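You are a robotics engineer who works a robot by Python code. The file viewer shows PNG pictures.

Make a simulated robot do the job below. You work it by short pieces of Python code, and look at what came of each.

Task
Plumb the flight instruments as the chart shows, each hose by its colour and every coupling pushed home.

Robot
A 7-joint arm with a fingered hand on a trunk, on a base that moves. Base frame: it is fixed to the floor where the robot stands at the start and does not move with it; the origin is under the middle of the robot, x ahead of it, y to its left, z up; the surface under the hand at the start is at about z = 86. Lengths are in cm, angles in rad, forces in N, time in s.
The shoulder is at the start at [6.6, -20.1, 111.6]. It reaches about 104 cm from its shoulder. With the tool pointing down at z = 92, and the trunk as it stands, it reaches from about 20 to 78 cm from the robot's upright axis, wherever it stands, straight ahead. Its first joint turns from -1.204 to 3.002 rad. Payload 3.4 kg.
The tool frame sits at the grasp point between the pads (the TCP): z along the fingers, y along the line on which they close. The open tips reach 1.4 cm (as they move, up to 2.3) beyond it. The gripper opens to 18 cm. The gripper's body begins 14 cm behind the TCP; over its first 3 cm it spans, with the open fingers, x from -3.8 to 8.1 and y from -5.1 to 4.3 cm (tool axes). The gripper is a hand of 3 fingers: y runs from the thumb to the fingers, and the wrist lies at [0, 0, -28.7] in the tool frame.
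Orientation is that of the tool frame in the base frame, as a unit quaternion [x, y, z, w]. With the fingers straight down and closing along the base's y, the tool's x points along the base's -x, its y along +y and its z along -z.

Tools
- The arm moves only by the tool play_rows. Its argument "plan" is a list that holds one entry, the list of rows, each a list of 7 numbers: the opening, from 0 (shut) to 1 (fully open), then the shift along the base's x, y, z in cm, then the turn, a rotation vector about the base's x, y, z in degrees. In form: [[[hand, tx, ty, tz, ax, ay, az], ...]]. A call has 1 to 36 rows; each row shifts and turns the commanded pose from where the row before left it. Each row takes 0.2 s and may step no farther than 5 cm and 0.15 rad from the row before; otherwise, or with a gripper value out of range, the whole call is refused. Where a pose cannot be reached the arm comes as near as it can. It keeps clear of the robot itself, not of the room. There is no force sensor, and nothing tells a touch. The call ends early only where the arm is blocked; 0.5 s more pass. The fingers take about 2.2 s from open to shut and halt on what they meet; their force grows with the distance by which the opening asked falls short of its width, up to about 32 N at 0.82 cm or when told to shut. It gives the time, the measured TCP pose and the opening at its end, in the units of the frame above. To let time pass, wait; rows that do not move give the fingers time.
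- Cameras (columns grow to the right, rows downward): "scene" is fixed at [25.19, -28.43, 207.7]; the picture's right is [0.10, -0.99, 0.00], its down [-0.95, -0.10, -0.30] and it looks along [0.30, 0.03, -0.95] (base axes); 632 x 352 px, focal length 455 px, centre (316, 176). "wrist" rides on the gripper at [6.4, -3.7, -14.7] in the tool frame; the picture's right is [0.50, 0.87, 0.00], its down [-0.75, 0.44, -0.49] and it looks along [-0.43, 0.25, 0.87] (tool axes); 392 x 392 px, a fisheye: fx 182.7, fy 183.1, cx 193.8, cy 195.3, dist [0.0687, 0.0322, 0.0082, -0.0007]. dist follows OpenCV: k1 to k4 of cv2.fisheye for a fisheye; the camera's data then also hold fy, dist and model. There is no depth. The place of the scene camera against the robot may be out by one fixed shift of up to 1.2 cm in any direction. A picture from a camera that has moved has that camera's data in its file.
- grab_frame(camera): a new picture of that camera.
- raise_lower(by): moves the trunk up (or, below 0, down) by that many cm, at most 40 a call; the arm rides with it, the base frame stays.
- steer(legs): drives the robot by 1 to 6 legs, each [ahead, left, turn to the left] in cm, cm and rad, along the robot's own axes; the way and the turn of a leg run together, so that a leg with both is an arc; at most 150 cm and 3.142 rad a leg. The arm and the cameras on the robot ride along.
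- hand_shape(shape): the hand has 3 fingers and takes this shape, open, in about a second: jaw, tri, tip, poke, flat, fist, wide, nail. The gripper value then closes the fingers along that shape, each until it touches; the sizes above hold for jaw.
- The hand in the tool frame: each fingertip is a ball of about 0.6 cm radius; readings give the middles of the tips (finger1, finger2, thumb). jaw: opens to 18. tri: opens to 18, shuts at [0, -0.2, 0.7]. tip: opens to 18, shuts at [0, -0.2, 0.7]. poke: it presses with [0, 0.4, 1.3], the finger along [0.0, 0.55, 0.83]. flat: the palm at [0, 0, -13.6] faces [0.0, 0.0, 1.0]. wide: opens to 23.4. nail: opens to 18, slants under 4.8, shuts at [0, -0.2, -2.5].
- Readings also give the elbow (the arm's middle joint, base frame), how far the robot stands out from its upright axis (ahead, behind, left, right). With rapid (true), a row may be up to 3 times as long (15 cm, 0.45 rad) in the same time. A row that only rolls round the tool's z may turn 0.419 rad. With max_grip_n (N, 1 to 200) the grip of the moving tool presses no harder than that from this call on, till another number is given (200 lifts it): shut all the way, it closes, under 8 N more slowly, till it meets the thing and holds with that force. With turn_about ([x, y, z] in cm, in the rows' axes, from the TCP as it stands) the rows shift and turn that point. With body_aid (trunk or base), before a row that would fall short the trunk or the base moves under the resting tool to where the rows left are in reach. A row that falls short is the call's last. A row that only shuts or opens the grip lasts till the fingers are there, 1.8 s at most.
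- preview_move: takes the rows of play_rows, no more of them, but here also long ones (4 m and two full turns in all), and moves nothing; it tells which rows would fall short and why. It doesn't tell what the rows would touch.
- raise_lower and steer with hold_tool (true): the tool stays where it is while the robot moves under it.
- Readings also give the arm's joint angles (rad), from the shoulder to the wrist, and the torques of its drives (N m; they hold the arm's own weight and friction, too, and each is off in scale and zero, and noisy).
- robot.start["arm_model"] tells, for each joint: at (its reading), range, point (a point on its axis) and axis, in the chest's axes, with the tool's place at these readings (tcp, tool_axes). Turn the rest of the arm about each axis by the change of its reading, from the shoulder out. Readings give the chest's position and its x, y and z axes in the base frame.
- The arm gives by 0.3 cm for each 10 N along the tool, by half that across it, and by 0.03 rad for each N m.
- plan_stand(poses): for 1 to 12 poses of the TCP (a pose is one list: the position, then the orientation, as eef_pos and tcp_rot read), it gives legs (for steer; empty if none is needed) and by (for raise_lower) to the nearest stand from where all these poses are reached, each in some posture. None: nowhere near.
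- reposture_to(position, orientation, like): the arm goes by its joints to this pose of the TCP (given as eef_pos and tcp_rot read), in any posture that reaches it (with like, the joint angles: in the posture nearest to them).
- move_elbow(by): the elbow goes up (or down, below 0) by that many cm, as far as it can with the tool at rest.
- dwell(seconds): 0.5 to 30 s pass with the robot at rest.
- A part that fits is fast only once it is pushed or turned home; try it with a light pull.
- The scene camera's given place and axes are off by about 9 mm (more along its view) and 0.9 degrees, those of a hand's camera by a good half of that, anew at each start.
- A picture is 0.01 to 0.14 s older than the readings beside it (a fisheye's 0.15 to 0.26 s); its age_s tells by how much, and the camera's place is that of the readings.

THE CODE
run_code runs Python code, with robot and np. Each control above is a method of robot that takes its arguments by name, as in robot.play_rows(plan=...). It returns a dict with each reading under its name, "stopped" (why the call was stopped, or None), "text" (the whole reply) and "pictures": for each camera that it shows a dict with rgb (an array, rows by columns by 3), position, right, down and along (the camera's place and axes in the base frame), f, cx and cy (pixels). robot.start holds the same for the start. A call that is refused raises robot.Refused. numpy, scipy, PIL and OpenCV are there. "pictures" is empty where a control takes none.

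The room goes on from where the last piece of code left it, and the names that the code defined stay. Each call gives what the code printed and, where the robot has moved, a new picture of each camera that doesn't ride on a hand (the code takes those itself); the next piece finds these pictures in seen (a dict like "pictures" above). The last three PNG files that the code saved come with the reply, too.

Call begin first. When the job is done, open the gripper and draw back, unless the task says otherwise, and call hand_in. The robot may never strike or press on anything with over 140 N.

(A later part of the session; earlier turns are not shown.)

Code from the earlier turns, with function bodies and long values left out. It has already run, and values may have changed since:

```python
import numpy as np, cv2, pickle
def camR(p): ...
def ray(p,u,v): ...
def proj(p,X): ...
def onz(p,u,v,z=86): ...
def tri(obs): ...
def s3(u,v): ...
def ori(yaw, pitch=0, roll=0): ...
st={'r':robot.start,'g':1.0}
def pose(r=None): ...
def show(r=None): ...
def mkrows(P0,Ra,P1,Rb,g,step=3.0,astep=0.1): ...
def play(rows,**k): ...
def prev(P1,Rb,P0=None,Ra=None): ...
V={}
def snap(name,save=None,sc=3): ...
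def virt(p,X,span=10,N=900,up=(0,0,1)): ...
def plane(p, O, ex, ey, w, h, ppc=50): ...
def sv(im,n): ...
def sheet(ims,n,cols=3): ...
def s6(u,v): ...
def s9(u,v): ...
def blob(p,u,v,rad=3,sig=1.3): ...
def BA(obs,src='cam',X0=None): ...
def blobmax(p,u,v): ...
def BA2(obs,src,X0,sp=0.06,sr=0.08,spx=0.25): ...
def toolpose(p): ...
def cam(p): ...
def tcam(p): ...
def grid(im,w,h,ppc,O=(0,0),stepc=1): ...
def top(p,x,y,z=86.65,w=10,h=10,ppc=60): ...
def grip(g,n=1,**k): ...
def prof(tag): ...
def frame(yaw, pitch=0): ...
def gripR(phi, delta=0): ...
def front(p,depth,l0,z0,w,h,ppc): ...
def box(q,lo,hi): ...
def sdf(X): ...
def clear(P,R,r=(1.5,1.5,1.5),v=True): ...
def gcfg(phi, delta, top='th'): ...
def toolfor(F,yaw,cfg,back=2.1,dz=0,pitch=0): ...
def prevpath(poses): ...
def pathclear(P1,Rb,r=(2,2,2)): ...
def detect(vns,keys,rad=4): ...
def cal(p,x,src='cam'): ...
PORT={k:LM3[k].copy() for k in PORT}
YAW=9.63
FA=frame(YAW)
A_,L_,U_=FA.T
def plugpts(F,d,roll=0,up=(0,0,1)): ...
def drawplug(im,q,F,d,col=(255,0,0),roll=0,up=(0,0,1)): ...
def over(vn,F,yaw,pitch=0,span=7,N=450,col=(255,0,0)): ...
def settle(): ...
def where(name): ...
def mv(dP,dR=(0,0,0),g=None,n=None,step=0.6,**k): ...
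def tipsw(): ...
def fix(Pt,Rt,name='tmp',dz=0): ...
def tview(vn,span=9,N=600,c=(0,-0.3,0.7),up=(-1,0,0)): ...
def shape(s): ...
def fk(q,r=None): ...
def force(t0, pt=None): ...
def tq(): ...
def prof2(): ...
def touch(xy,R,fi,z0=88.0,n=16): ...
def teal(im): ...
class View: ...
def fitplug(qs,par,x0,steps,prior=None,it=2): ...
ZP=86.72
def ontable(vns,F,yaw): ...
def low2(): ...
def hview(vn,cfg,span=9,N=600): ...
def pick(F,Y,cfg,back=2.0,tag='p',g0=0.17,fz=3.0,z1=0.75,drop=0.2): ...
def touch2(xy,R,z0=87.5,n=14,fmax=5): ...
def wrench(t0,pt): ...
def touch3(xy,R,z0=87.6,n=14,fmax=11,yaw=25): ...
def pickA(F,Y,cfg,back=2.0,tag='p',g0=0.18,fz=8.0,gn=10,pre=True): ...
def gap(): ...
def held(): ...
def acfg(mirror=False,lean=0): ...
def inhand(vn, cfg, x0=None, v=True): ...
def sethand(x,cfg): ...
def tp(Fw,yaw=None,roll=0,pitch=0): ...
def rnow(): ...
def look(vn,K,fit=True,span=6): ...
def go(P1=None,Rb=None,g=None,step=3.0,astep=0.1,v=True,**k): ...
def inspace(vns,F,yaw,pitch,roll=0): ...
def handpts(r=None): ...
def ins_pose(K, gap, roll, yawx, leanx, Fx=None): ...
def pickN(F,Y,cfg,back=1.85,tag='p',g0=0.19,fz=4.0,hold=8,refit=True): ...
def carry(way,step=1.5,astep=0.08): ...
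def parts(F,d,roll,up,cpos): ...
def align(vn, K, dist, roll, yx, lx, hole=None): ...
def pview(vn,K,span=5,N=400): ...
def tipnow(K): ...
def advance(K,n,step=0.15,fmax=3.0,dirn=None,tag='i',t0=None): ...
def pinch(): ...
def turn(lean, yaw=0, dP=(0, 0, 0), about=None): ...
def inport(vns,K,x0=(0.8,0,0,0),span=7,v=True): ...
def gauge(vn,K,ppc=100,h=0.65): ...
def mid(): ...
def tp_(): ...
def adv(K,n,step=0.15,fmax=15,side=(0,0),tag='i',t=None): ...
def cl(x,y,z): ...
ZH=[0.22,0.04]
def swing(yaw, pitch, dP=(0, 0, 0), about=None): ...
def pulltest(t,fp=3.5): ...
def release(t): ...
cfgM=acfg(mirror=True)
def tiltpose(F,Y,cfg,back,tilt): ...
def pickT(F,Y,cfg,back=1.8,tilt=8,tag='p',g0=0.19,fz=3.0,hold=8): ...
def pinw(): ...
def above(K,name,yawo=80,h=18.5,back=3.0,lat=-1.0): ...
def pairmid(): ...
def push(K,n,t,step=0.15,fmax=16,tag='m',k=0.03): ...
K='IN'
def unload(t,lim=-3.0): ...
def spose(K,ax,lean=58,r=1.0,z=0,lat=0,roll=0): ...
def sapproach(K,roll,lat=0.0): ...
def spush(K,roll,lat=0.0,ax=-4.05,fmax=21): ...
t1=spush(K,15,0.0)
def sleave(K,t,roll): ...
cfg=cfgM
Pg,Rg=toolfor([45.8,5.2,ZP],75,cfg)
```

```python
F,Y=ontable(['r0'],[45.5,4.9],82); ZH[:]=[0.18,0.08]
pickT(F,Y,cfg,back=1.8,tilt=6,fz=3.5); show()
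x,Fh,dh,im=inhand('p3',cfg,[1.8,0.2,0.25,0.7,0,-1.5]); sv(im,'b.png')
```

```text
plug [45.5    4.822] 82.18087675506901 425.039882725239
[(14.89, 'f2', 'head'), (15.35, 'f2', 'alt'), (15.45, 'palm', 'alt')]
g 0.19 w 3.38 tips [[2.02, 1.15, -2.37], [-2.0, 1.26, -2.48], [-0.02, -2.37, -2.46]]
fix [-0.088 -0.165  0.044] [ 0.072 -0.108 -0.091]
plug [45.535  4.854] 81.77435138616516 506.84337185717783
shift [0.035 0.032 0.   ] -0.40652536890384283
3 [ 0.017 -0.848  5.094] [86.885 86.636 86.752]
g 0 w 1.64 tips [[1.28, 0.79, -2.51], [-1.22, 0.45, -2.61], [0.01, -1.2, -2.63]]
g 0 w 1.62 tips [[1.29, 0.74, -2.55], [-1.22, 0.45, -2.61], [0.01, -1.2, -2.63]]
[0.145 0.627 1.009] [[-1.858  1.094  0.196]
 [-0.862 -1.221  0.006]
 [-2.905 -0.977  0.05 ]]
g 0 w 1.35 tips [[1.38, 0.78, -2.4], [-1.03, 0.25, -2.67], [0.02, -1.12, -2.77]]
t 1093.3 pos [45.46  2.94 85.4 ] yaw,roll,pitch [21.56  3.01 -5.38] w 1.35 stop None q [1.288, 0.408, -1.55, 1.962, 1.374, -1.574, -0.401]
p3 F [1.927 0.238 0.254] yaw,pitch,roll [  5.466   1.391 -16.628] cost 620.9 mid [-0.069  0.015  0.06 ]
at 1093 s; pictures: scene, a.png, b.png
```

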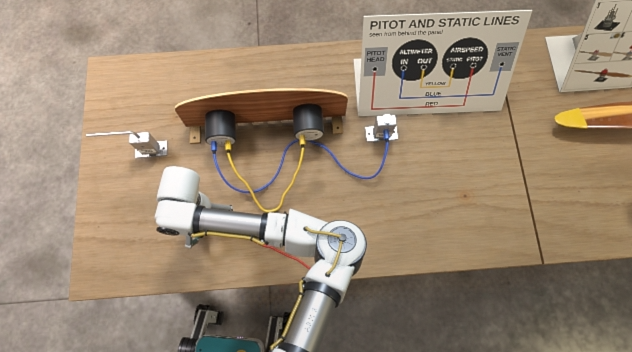

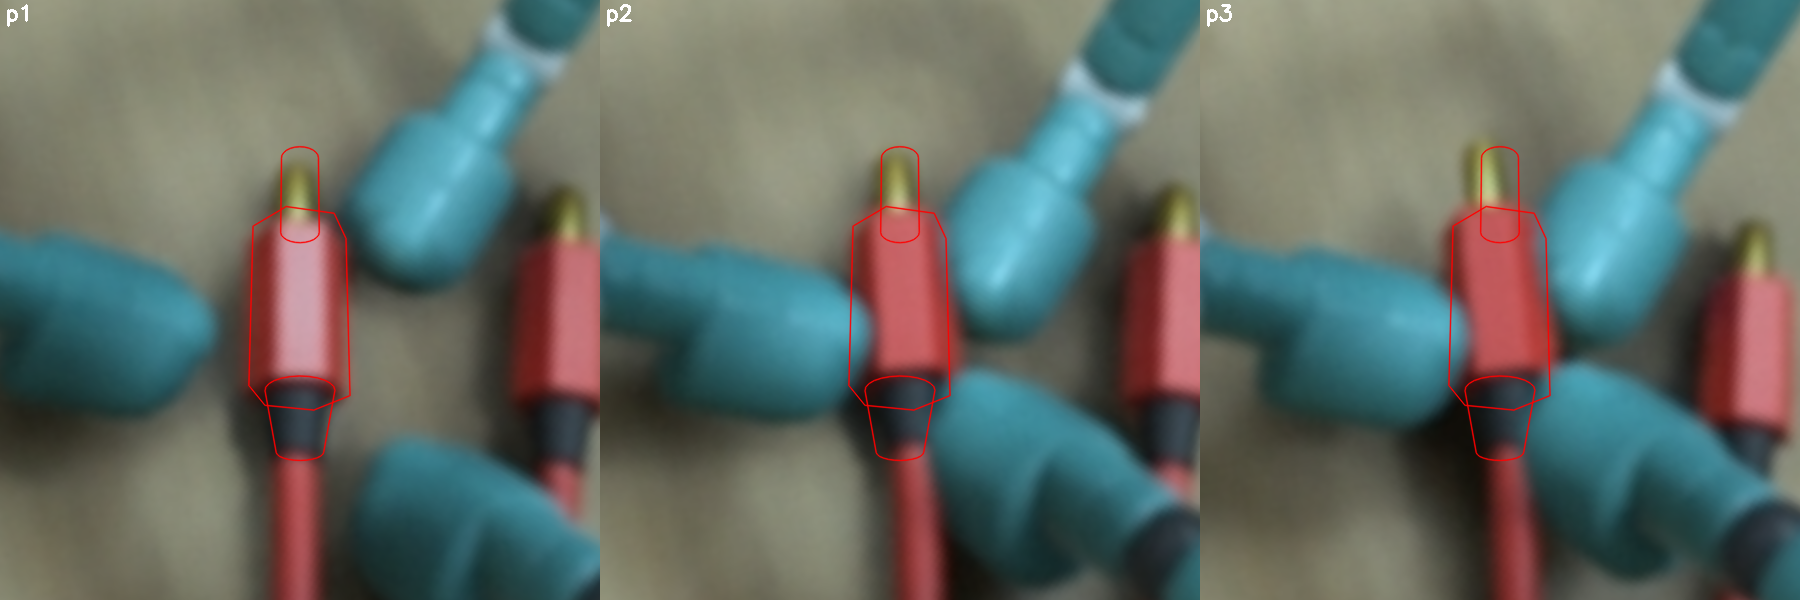

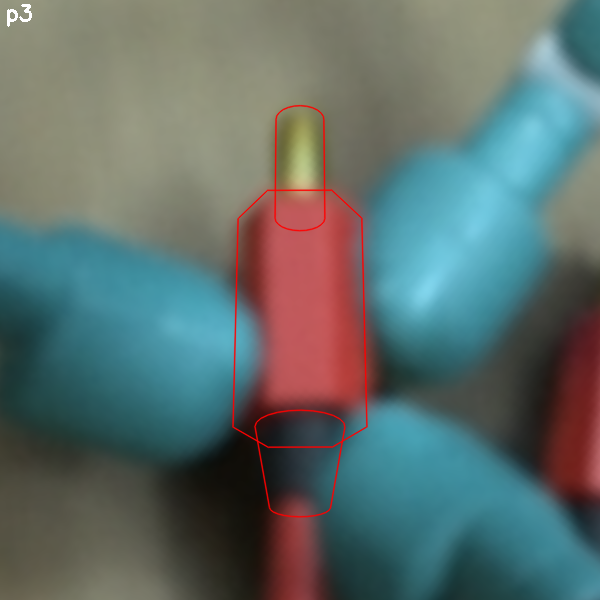

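```python
st['r']=robot.dwell(seconds=2.5); print(st['r']['grip_width'],st['r']['fingertips']); sethand(x,cfg)
way=[tp([46,9,89.3],80,-6),tp([47.5,17,90],68,-6)]; carry(way,step=1.0); snap('p4')
x,Fh,dh,im=inhand('p4',cfg,x); sethand(x,cfg); sv(im,'b.png'); sv(cv2.resize(V['p4']['rgb'],None,fx=2,fy=2,interpolation=cv2.INTER_CUBIC),'a.png')
```

```text
1.31 [[1.23, 0.73, -2.47], [-1.04, 0.33, -2.7], [0.02, -1.12, -2.77]]
1.31 [[1.23, 0.73, -2.47], [-1.04, 0.33, -2.7], [0.02, -1.12, -2.77]]
1.31 [[1.23, 0.73, -2.47], [-1.04, 0.33, -2.7], [0.02, -1.12, -2.77]]
p4 F [2.024 0.157 0.275] yaw,pitch,roll [  3.664   2.491 -15.225] cost 607.9 mid [-0.035 -0.054  0.103]
at 1100 s; pictures: scene, b.png, a.png
```

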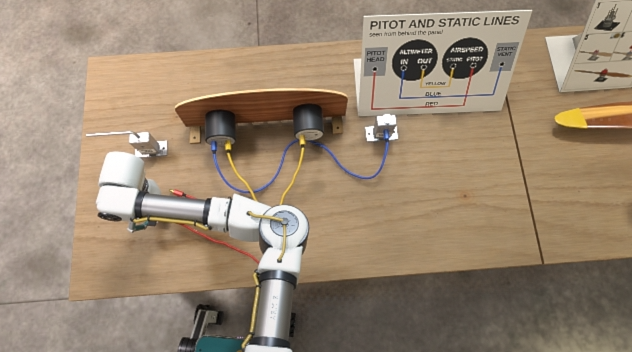

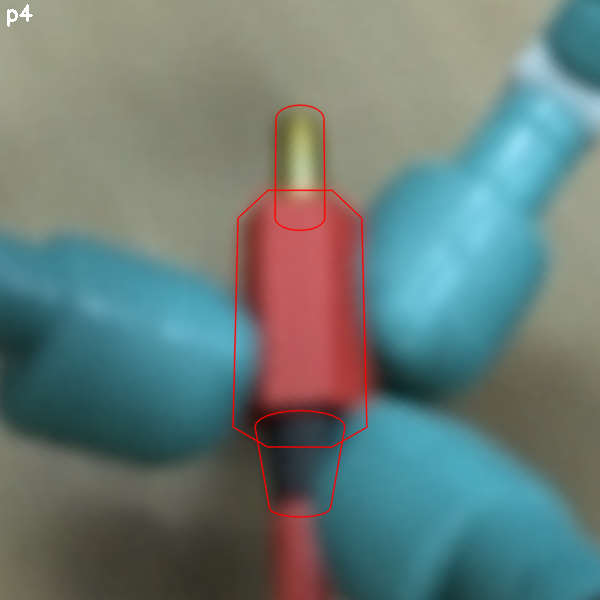

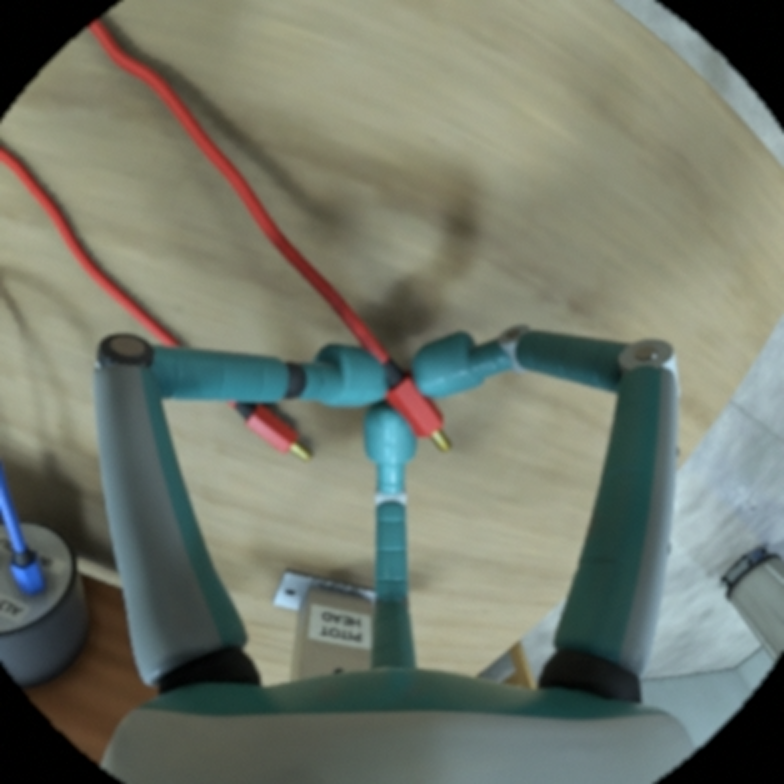

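```python
K='HEAD'; ROLL=-30
way=[tp([51,19.5,92],45,-12),tp([55.5,20,93.3],22,-22),tp(PORT[K]-A_*5+U_*0.3,None,ROLL)]
prevpath(way+[ins_pose(K,1,ROLL,0,0),ins_pose(K,0,ROLL,0,25)]); carry(way,step=1.0)
rel,dw,hole,im=look('s0',K,span=9); sv(im,'b.png'); sv(cv2.resize(V['s0']['rgb'],None,fx=2,fy=2,interpolation=cv2.INTER_CUBIC),'a.png'); show()
```

```text
5 every row is in reach
fingertips at the last pose, as now bent (base frame): [[62.0, 21.8, 93.4], [62.8, 19.7, 92.8], [61.1, 20.0, 92.3]]
1.31 [[1.23, 0.73, -2.47], [-1.04, 0.33, -2.7], [0.02, -1.12, -2.77]]
1.3 [[1.23, 0.73, -2.47], [-1.04, 0.33, -2.7], [0.02, -1.12, -2.77]]
1.3 [[1.23, 0.73, -2.47], [-1.04, 0.33, -2.7], [-0.09, -1.01, -2.75]]
s0 F [2.076 0.21  0.226] yaw,pitch,roll [  6.367   2.826 -22.182] cost 759.1 mid [ 0.003 -0.065  0.098]
tip rel [-3.393  0.112  0.19 ] yaw,pitch [1.966 1.573] hole seen at [0.    0.04  0.046] w 1.3
t 1105.4 pos [56.84 20.88 90.67] yaw,roll,pitch [-56.31  10.85 -28.39] w 1.3 stop None q [1.196, 0.143, -1.248, 1.454, 1.44, -1.335, 0.559]
at 1105 s; pictures: scene, b.png, a.png
```

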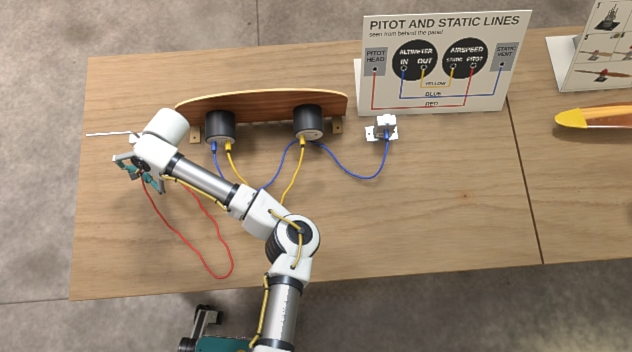

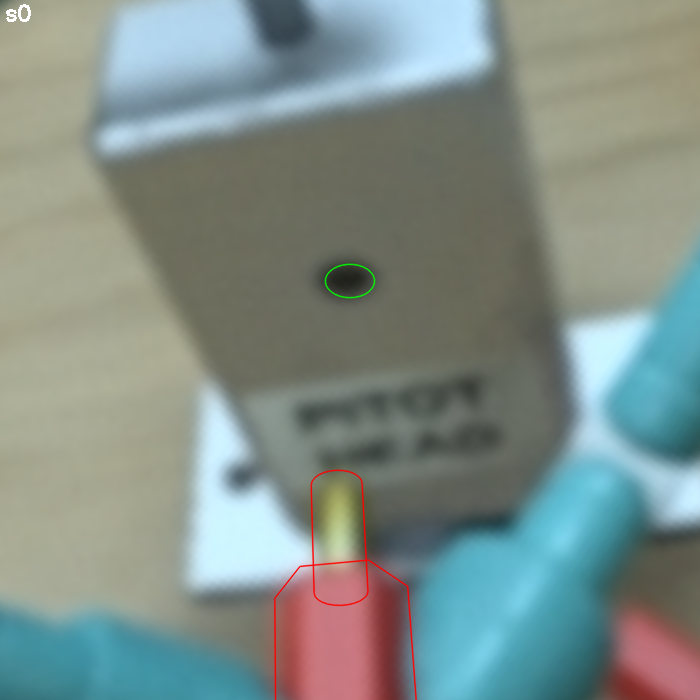

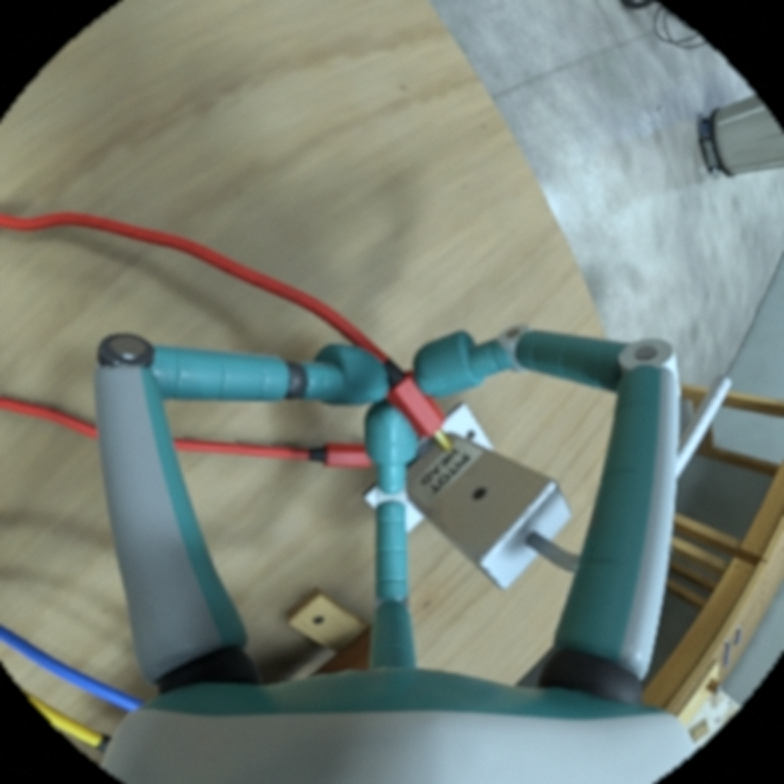

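```python
for yx,lx in ((0,0),(-1,4),(-3,7)):
    P1,R1=ins_pose(K,1.1,ROLL,yx,lx); print(yx,lx,clear(P1,R1,None,False)[:4])
align('s0',K,0.8,ROLL,-2,5,hole)
rel,dw,hole,im2=look('s2',K,span=6); sheet([im2,gauge('s2',K)],'a.png',2); show()
```

```text
0 0 [(0.17, 'f2', 'head'), (0.18, 'f2tip', 'head'), (1.55, 'f1tip', 'head'), (2.07, 'f1', 'head')]
-1 4 [(0.37, 'f2tip', 'head'), (0.38, 'f2', 'head'), (1.54, 'f1tip', 'head'), (2.14, 'f1', 'head')]
-3 7 [(0.59, 'f2tip', 'head'), (0.62, 'f2', 'head'), (1.48, 'f1tip', 'head'), (2.13, 'f1', 'head')]
move [ 2.783  0.296 -0.269] [ 0.17  -1.749 -6.206]
s2 F [2.102 0.246 0.245] yaw,pitch,roll [  6.545   3.178 -22.245] cost 741.4 mid [ 0.003 -0.065  0.098]
tip rel [-0.845  0.084  0.249] yaw,pitch [-4.141  3.932] hole seen at [0.    0.004 0.061] w 1.27
t 1107.5 pos [59.5  21.76 90.53] yaw,roll,pitch [-62.23  12.47 -27.4 ] w 1.27 stop None q [1.194, 0.124, -1.255, 1.424, 1.361, -1.285, 0.642]
at 1107 s; pictures: scene, a.png
```

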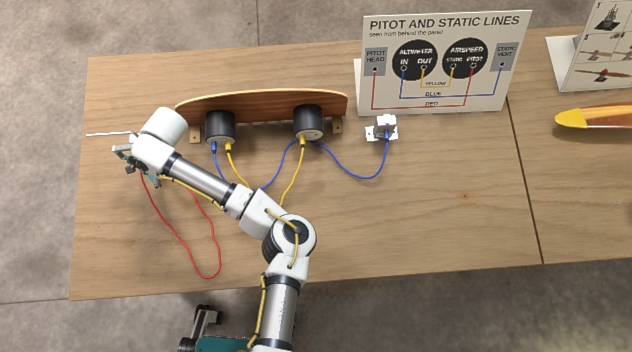

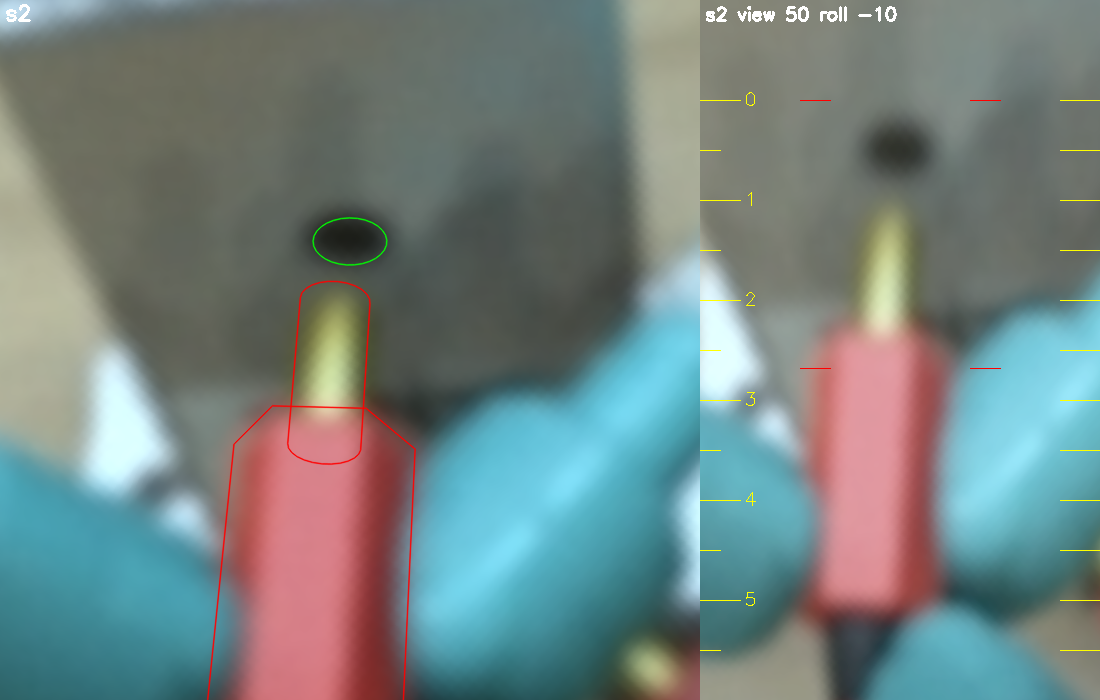

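```python
swing(-1.5,2,dP=-L_*0.06-U_*0.17+A_*0.3,about=PORT[K]-A_*0.85); settle(); t0=tq()
advance(K,9,step=0.15,fmax=2.0,t0=t0); print(tp_()); P,R=pose(); clear(P,R,None)
```

```text
0 tip [-0.402  0.072  0.033] f [ 0.209 -0.131 -0.575] 1.27
1 tip [-0.195  0.037  0.033] f [ 0.079 -0.289 -0.53 ] 1.27
2 tip [-0.136 -0.034  0.053] f [ 0.086 -0.293 -0.516] 1.27
3 tip [-0.063  0.021 -0.041] f [-0.655 -0.749 -0.715] 1.26
4 tip [ 0.111 -0.029 -0.041] f [-1.611 -1.41  -0.534] 1.29
5 tip [ 0.255 -0.089 -0.135] f [-2.254 -1.699 -0.847] 1.28
[[-3.08, 1.17, -0.14], [-2.85, -0.86, -0.98], [-4.24, -0.54, -0.91]]
[(0.54, 'f2', 'head'), (0.68, 'f2tip', 'head'), (1.59, 'f1tip', 'head'), (2.22, 'f1', 'head'), (2.85, 'f1', 'tube'), (3.25, 'f1tip', 'tube')]
at 1112 s; pictures: scene, a.png
```

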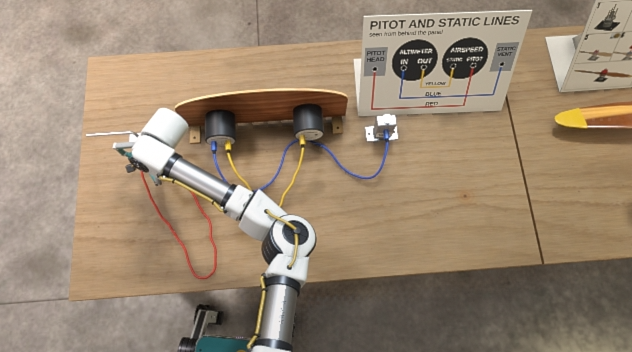

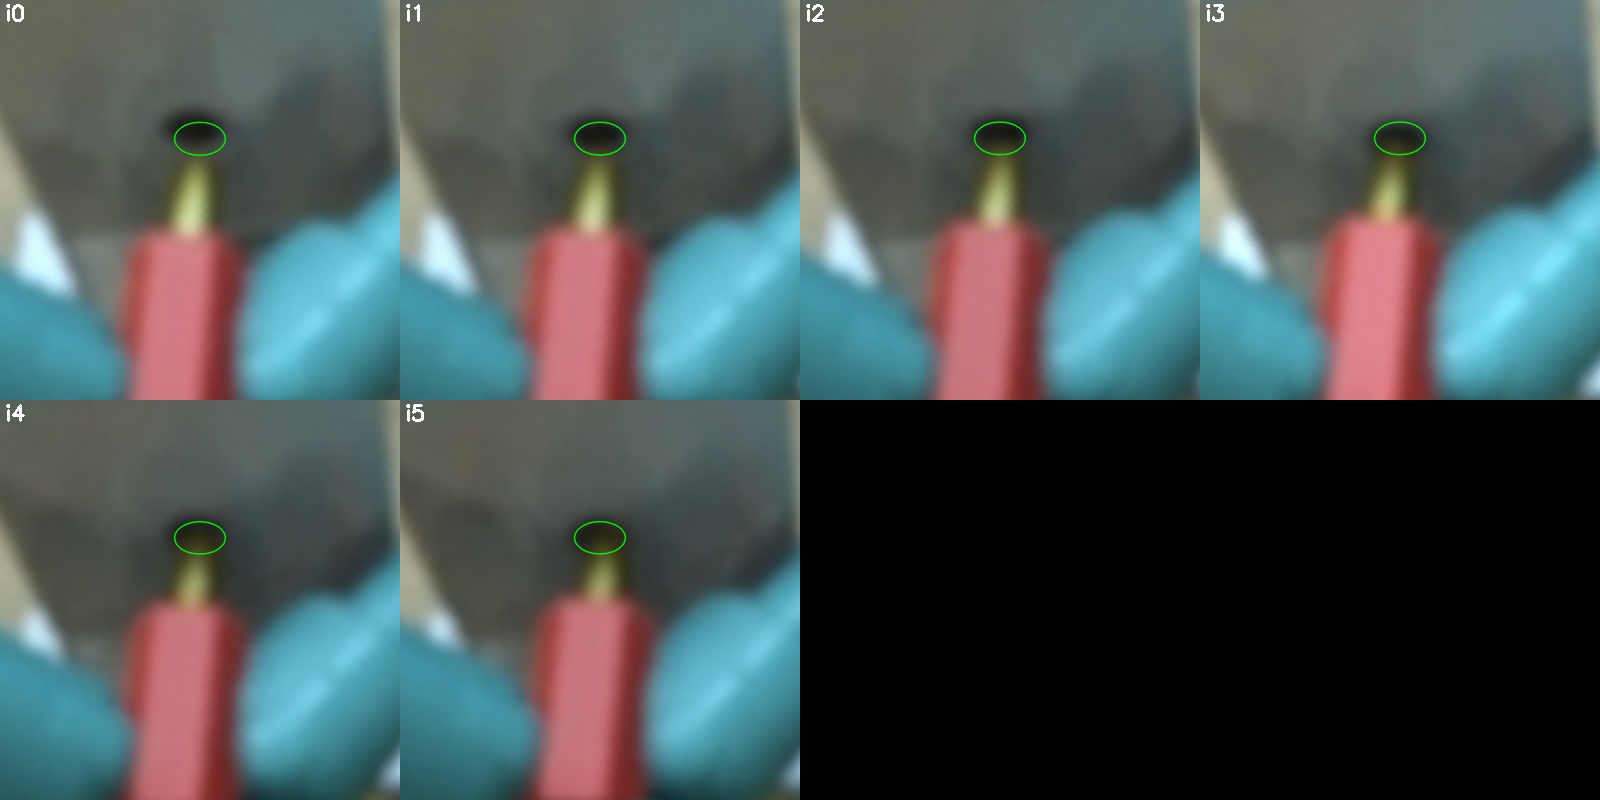

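```python
ims=[gauge('i5',K)]
for i in range(3):
    turn(6,0,dP=FA@[0.1,-0.06,0.11],about=mid()); print(FA.T@force(t0),tp_(),st['r']['grip_width']); snap('l%d'%i); ims.append(gauge('l%d'%i,K))
sheet(ims,'a.png',4); show(); P,R=pose(); clear(P,R,None)
```

```text
[-2.687 -0.359 -1.611] [[-2.98, 1.35, 0.0], [-2.71, -0.6, -0.89], [-4.15, -0.31, -0.84]] 1.2
[-3.398 -0.239 -1.033] [[-2.88, 1.4, 0.11], [-2.53, -0.8, -0.59], [-4.0, -0.36, -0.74]] 1.19
[-3.193 -0.531 -0.87 ] [[-2.91, 1.34, 0.35], [-2.61, -0.89, -0.29], [-4.03, -0.37, -0.58]] 1.16
t 1115.4 pos [61.67 21.9  90.71] yaw,roll,pitch [-70.17  28.29 -20.5 ] w 1.16 stop None q [1.133, 0.199, -1.372, 1.67, 0.888, -1.15, 0.993]
[(0.9, 'f2tip', 'head'), (1.09, 'f2', 'head'), (1.63, 'f1tip', 'head'), (2.64, 'f1', 'head'), (2.89, 'f1tip', 'tube'), (3.01, 'f2tip', 'tube')]
at 1115 s; pictures: scene, a.png
```

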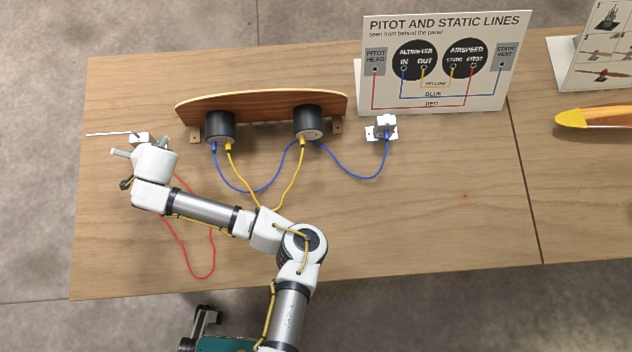

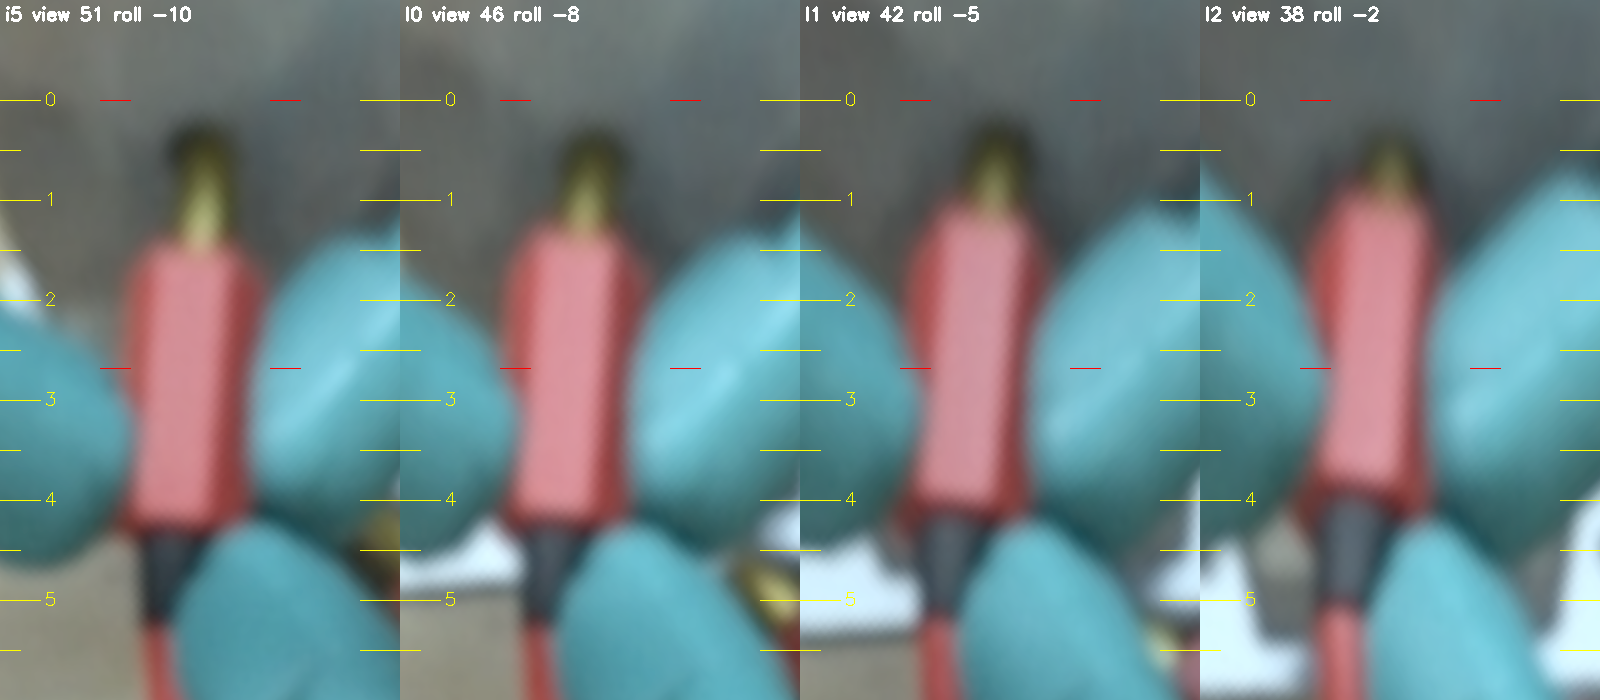

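```python
turn(6,0,dP=FA@[0.03,-0.04,0.0],about=mid()); swing(5.5,-2,dP=-U_*0.05); print(FA.T@force(t0),tp_()); snap('l3'); grip(0,1,max_grip_n=14); print(FA.T@force(t0),tp_())
adv(K,7,step=0.15,fmax=9,tag='m',t=t0); P,R=pose(); clear(P,R,None); sv(gauge('l3',K),'b.png')
```

```text
[-3.654  0.39  -0.927] [[-2.84, 0.96, 0.34], [-2.43, -1.26, -0.24], [-3.85, -0.8, -0.62]]
g 0 w 1.18 tips [[1.26, 0.78, -2.44], [-0.8, 0.15, -2.67], [0.03, -0.97, -2.75]]
[-3.975  0.331 -0.406] [[-2.77, 0.85, 0.48], [-2.6, -1.19, -0.23], [-3.88, -0.71, -0.52]]
0 [[-2.61, 0.94, 0.37], [-2.48, -1.12, -0.28], [-3.72, -0.62, -0.63]] f [-4.093 -0.139  0.014] 1.14
1 [[-2.57, 0.95, 0.36], [-2.44, -1.11, -0.29], [-3.69, -0.6, -0.64]] f [-5.174 -0.571  0.197] 1.14
2 [[-2.46, 1.0, 0.48], [-2.33, -1.06, -0.17], [-3.42, -0.53, -0.56]] f [-5.38  -0.319 -0.299] 1.14
3 [[-2.41, 0.87, 0.43], [-2.27, -1.19, -0.22], [-3.37, -0.67, -0.61]] f [-8.174 -1.373  0.447] 1.11
4 [[-2.37, 0.96, 0.44], [-2.23, -1.06, -0.1], [-3.38, -0.71, -0.56]] f [-8.783 -1.052 -0.679] 1.12
5 [[-2.4, 0.98, 0.36], [-2.26, -1.04, -0.18], [-3.41, -0.68, -0.64]] f [-10.728  -1.419  -0.543] 1.18
[(0.59, 'f2tip', 'head'), (0.84, 'f2', 'head'), (1.23, 'f1tip', 'head'), (2.35, 'f1', 'head'), (2.5, 'f1tip', 'tube'), (2.7, 'f2tip', 'tube')]
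at 1121 s; pictures: scene, a.png, b.png
```

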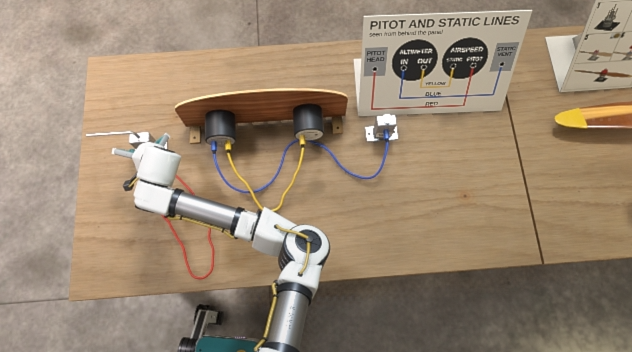

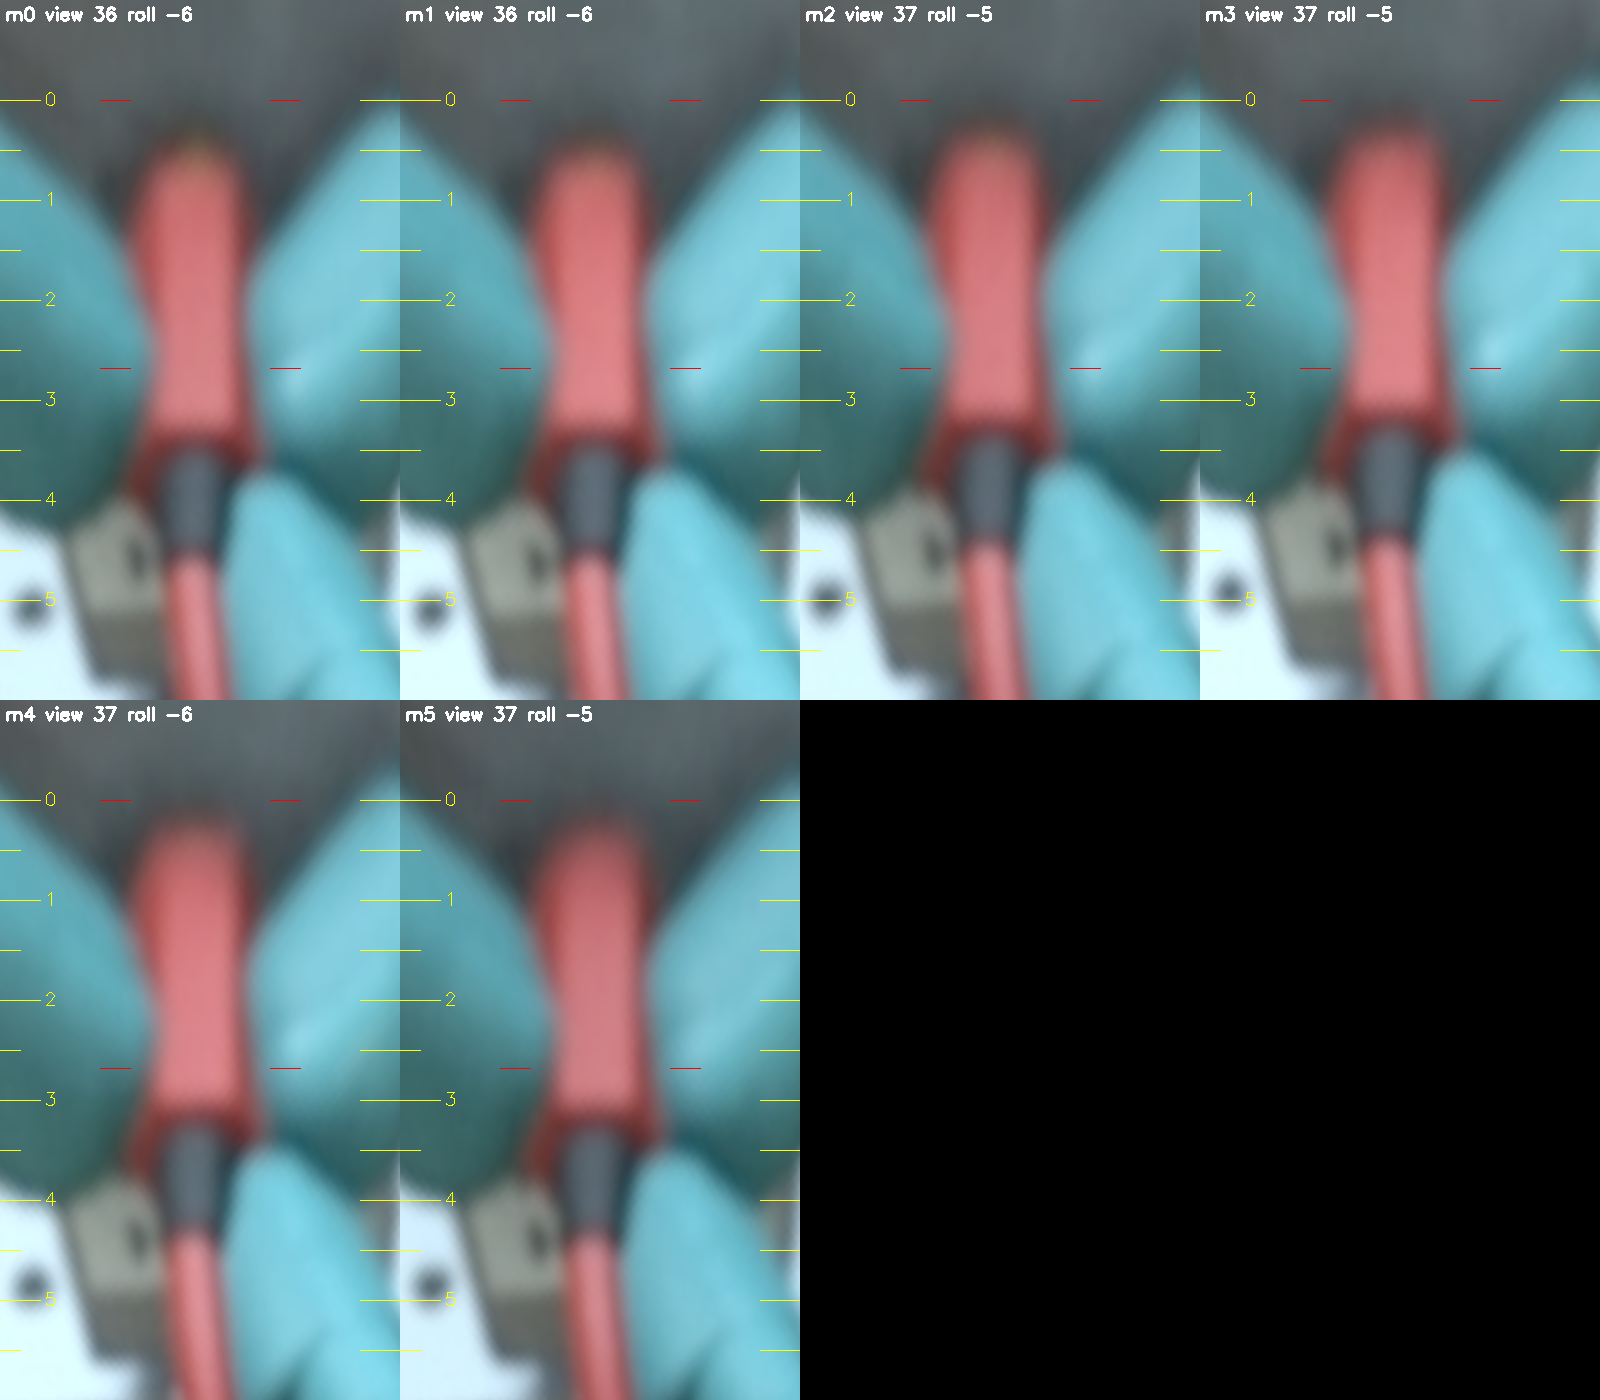

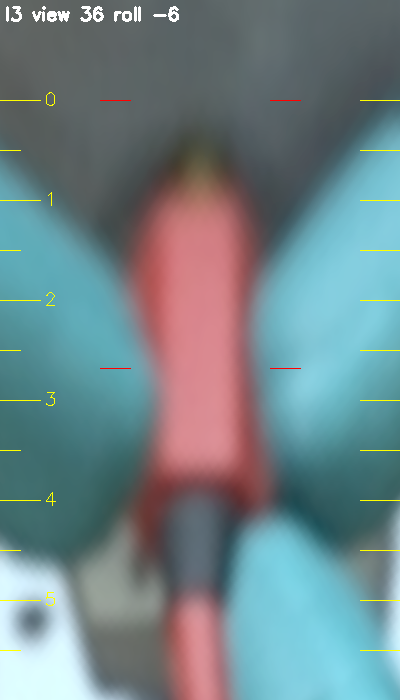

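```python
unload(t0,-3.5); release(t0); sheet([gauge(n,K) for n in ('q0','q1','q2')],'a.png',3)
```

```text
[-6.248 -0.017 -1.379]
[-4.897  0.635 -0.826]
[-3.01   1.023 -0.013]
g 0 w 1.16 tips [[1.29, 0.83, -2.44], [-0.95, 0.28, -2.73], [-0.06, -0.98, -2.71]]
g 0.115 w 2.15 tips [[1.55, 0.91, -2.47], [-1.38, 0.5, -2.63], [-0.03, -1.63, -2.48]]
[-1.594 -0.795  1.139]
g 0.2 w 3.53 tips [[2.05, 1.17, -2.41], [-2.09, 1.19, -2.51], [-0.01, -2.44, -2.38]]
[-0.569 -0.462  1.362] [[-2.81, 1.64, 0.92], [-1.28, -2.05, -0.13], [-5.03, -0.86, -1.55]]
[-0.066  0.337  0.594]
[-0.608  0.368  0.981]
at 1130 s; pictures: scene, b.png, a.png
```

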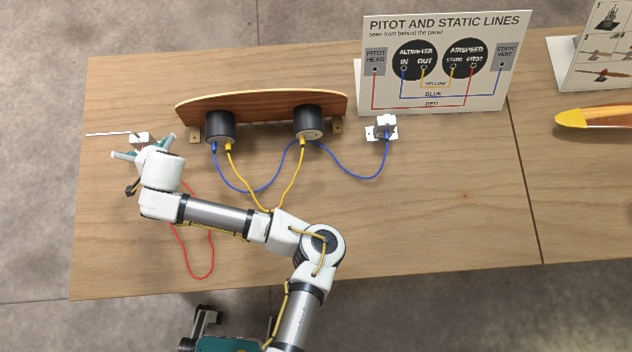

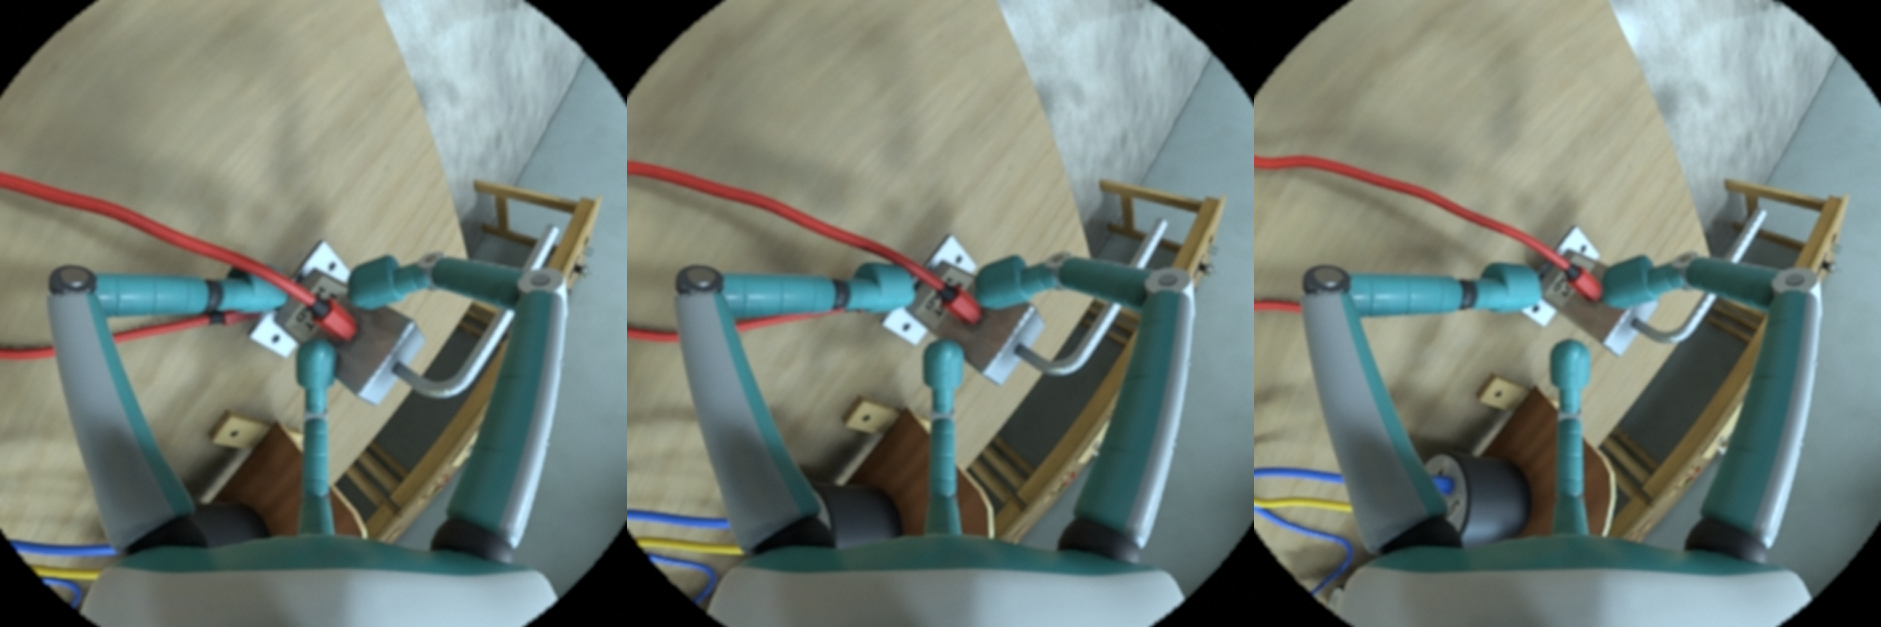

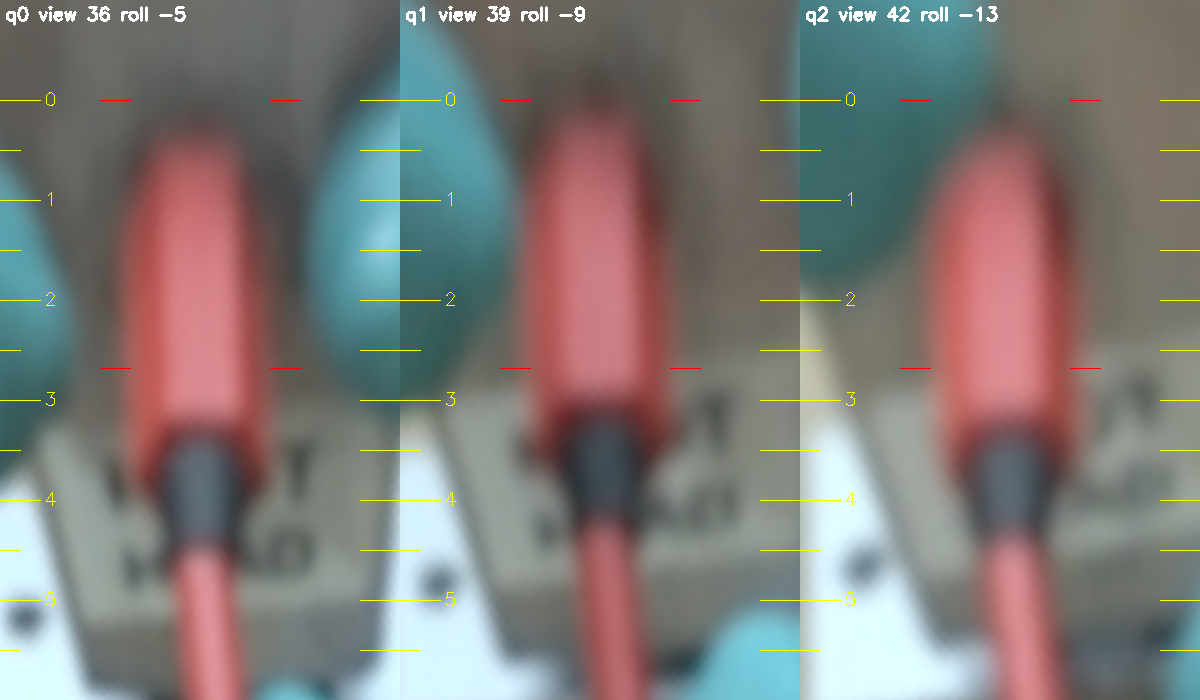

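```python
mv(U_*3-A_*5,step=1.5)
for P1,R1 in [(PORT[K]-A_*12+U_*8,ori(YAW+10,0))]:
    print(pathclear(P1,R1,None)); go(P1,R1,step=1.5,astep=0.1)
sapproach(K,0,-0.03)
```

```text
((7.83, 'f2', 'tube'), np.float64(0.5))
t 1135.0 pos [ 52.08  19.05 100.96] yaw,roll,pitch [19.81 -0.09 -0.13] w 3.53 stop None q [1.567, -0.031, -1.456, 1.52, 1.534, -1.689, -0.367]
5 every row is in reach
fingertips at the last pose, as now bent (base frame): [[61.1, 18.6, 92.4], [60.3, 22.8, 92.4], [62.6, 21.1, 95.4]]
((6.02, 'thtip', 'tube'), np.float64(1.0))
t 1139.4 pos [58.01 20.19 98.28] yaw,roll,pitch [ 99.91 -34.93  -0.14] w 2.29 stop None q [1.667, 0.042, -1.852, 1.857, 0.935, -1.375, -1.356]
((3.35, 'thtip', 'head'), np.float64(1.0))
t 1141.2 pos [61.76 21.   95.35] yaw,roll,pitch [ 99.47 -57.95   0.32] w 2.3 stop None q [1.562, -0.007, -2.105, 1.812, 0.374, -1.414, -1.07]
[[-4.9, -1.38, 2.89], [-4.81, 1.66, 2.84], [-3.3, 0.1, 5.13]]
at 1142 s; pictures: scene, a.png
```

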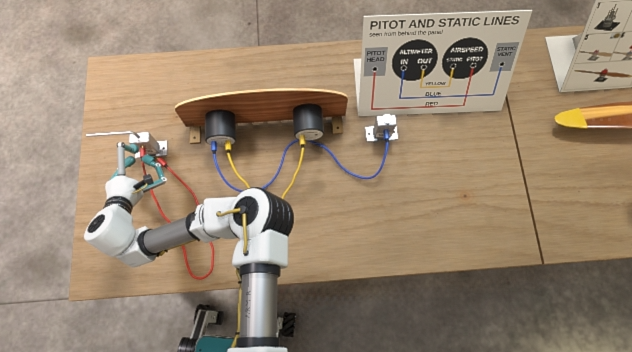

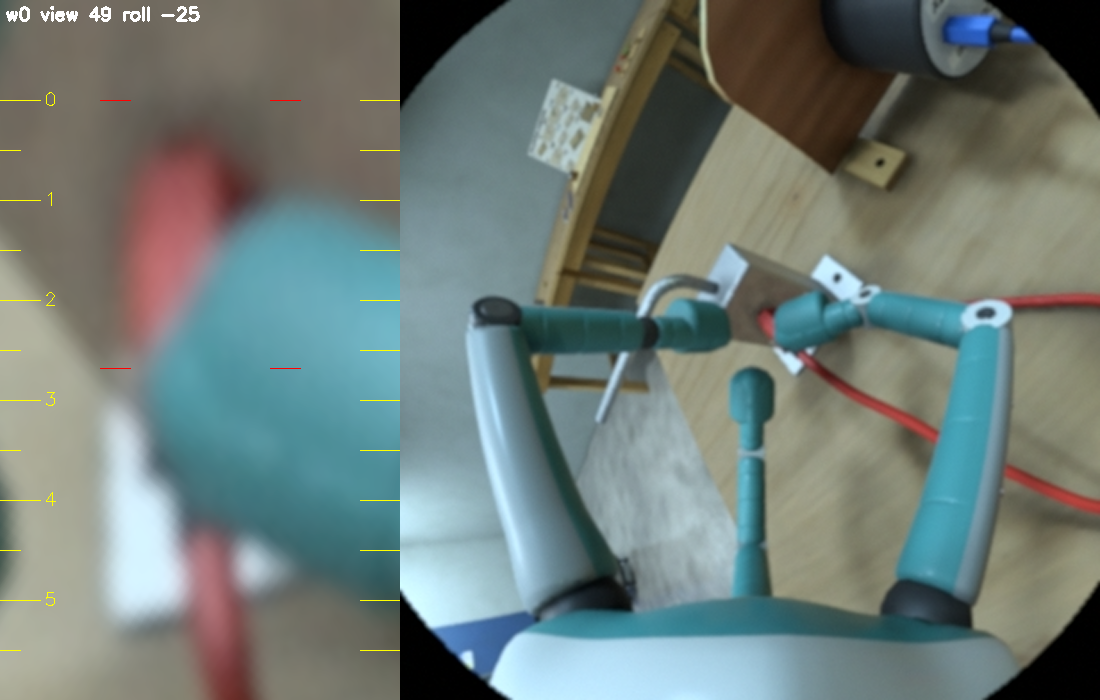

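```python
t1=spush(K,0,-0.03)
```

```text
err [0.088 0.128 0.071]
[[-4.26, -1.64, -0.26], [-4.16, 1.4, -0.31], [-2.65, -0.15, 1.98]]
g 0.06 w 1.11 tips [[1.12, 0.67, -2.47], [-1.01, 0.59, -2.52], [-0.03, -1.25, -2.54]]
[0.129 0.193 0.113] [[-4.01, -1.26, -0.13], [-4.01, 0.87, -0.03], [-3.05, -0.11, 1.54]]
g 0.025 w 0.44 tips [[0.8, 0.39, -2.56], [-0.91, 0.35, -2.33], [0.04, -0.39, -2.85]]
[-3.425 -0.133  0.182] [[-4.12, -0.84, 0.26], [-3.91, 0.87, 0.18], [-3.96, -0.08, 1.08]]
0 [[-4.1, -0.94, 0.26], [-3.86, 0.89, 0.19], [-3.57, 0.04, 1.13]] f [-4.02  -0.489  0.269]
1 [[-4.04, -1.09, 0.14], [-4.1, 0.69, 0.07], [-3.64, -0.17, 0.92]] f [-6.792 -1.134  0.615]
2 [[-4.01, -1.08, 0.14], [-4.08, 0.7, 0.07], [-3.61, -0.16, 0.92]] f [-7.224 -1.19   0.596]
3 [[-3.77, -0.86, 0.11], [-3.84, 0.92, 0.04], [-3.52, 0.09, 1.01]] f [-8.543 -1.176  0.634]
4 [[-3.77, -0.94, 0.24], [-3.83, 0.84, 0.16], [-3.63, -0.03, 1.09]] f [-10.475  -0.725   1.049]
5 [[-3.59, -1.08, 0.31], [-3.72, 0.69, 0.05], [-3.45, -0.17, 1.16]] f [-12.219   0.029   0.845]
6 [[-3.55, -1.07, 0.31], [-3.69, 0.7, 0.05], [-3.41, -0.16, 1.16]] f [-13.246  -0.679   1.876]
7 [[-3.3, -0.94, 0.16], [-3.43, 0.83, -0.1], [-3.16, -0.03, 1.02]] f [-10.706  -0.279   0.345]
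8 [[-3.27, -0.94, 0.2], [-3.4, 0.83, -0.06], [-3.13, -0.03, 1.06]] f [-12.497   0.634  -0.735]
9 [[-3.26, -0.94, 0.21], [-3.39, 0.83, -0.05], [-3.16, 0.01, 0.97]] f [-14.951  -1.092   0.831]
10 [[-3.25, -0.92, 0.2], [-3.39, 0.85, -0.06], [-3.16, 0.03, 0.97]] f [-15.894  -0.689   0.041]
11 [[-3.27, -0.9, 0.17], [-3.35, 0.95, 0.27], [-3.16, 0.02, 1.19]] f [-19.915  -1.548   1.421]
12 [[-3.3, -0.82, 0.24], [-3.34, 0.95, 0.26], [-3.15, 0.02, 1.18]] f [-20.105  -1.503   0.661]
13 [[-3.25, -0.87, 0.1], [-3.23, 0.89, 0.19], [-3.07, -0.07, 1.05]] f [-22.942  -0.776   0.281]
at 1155 s; pictures: scene, a.png
```

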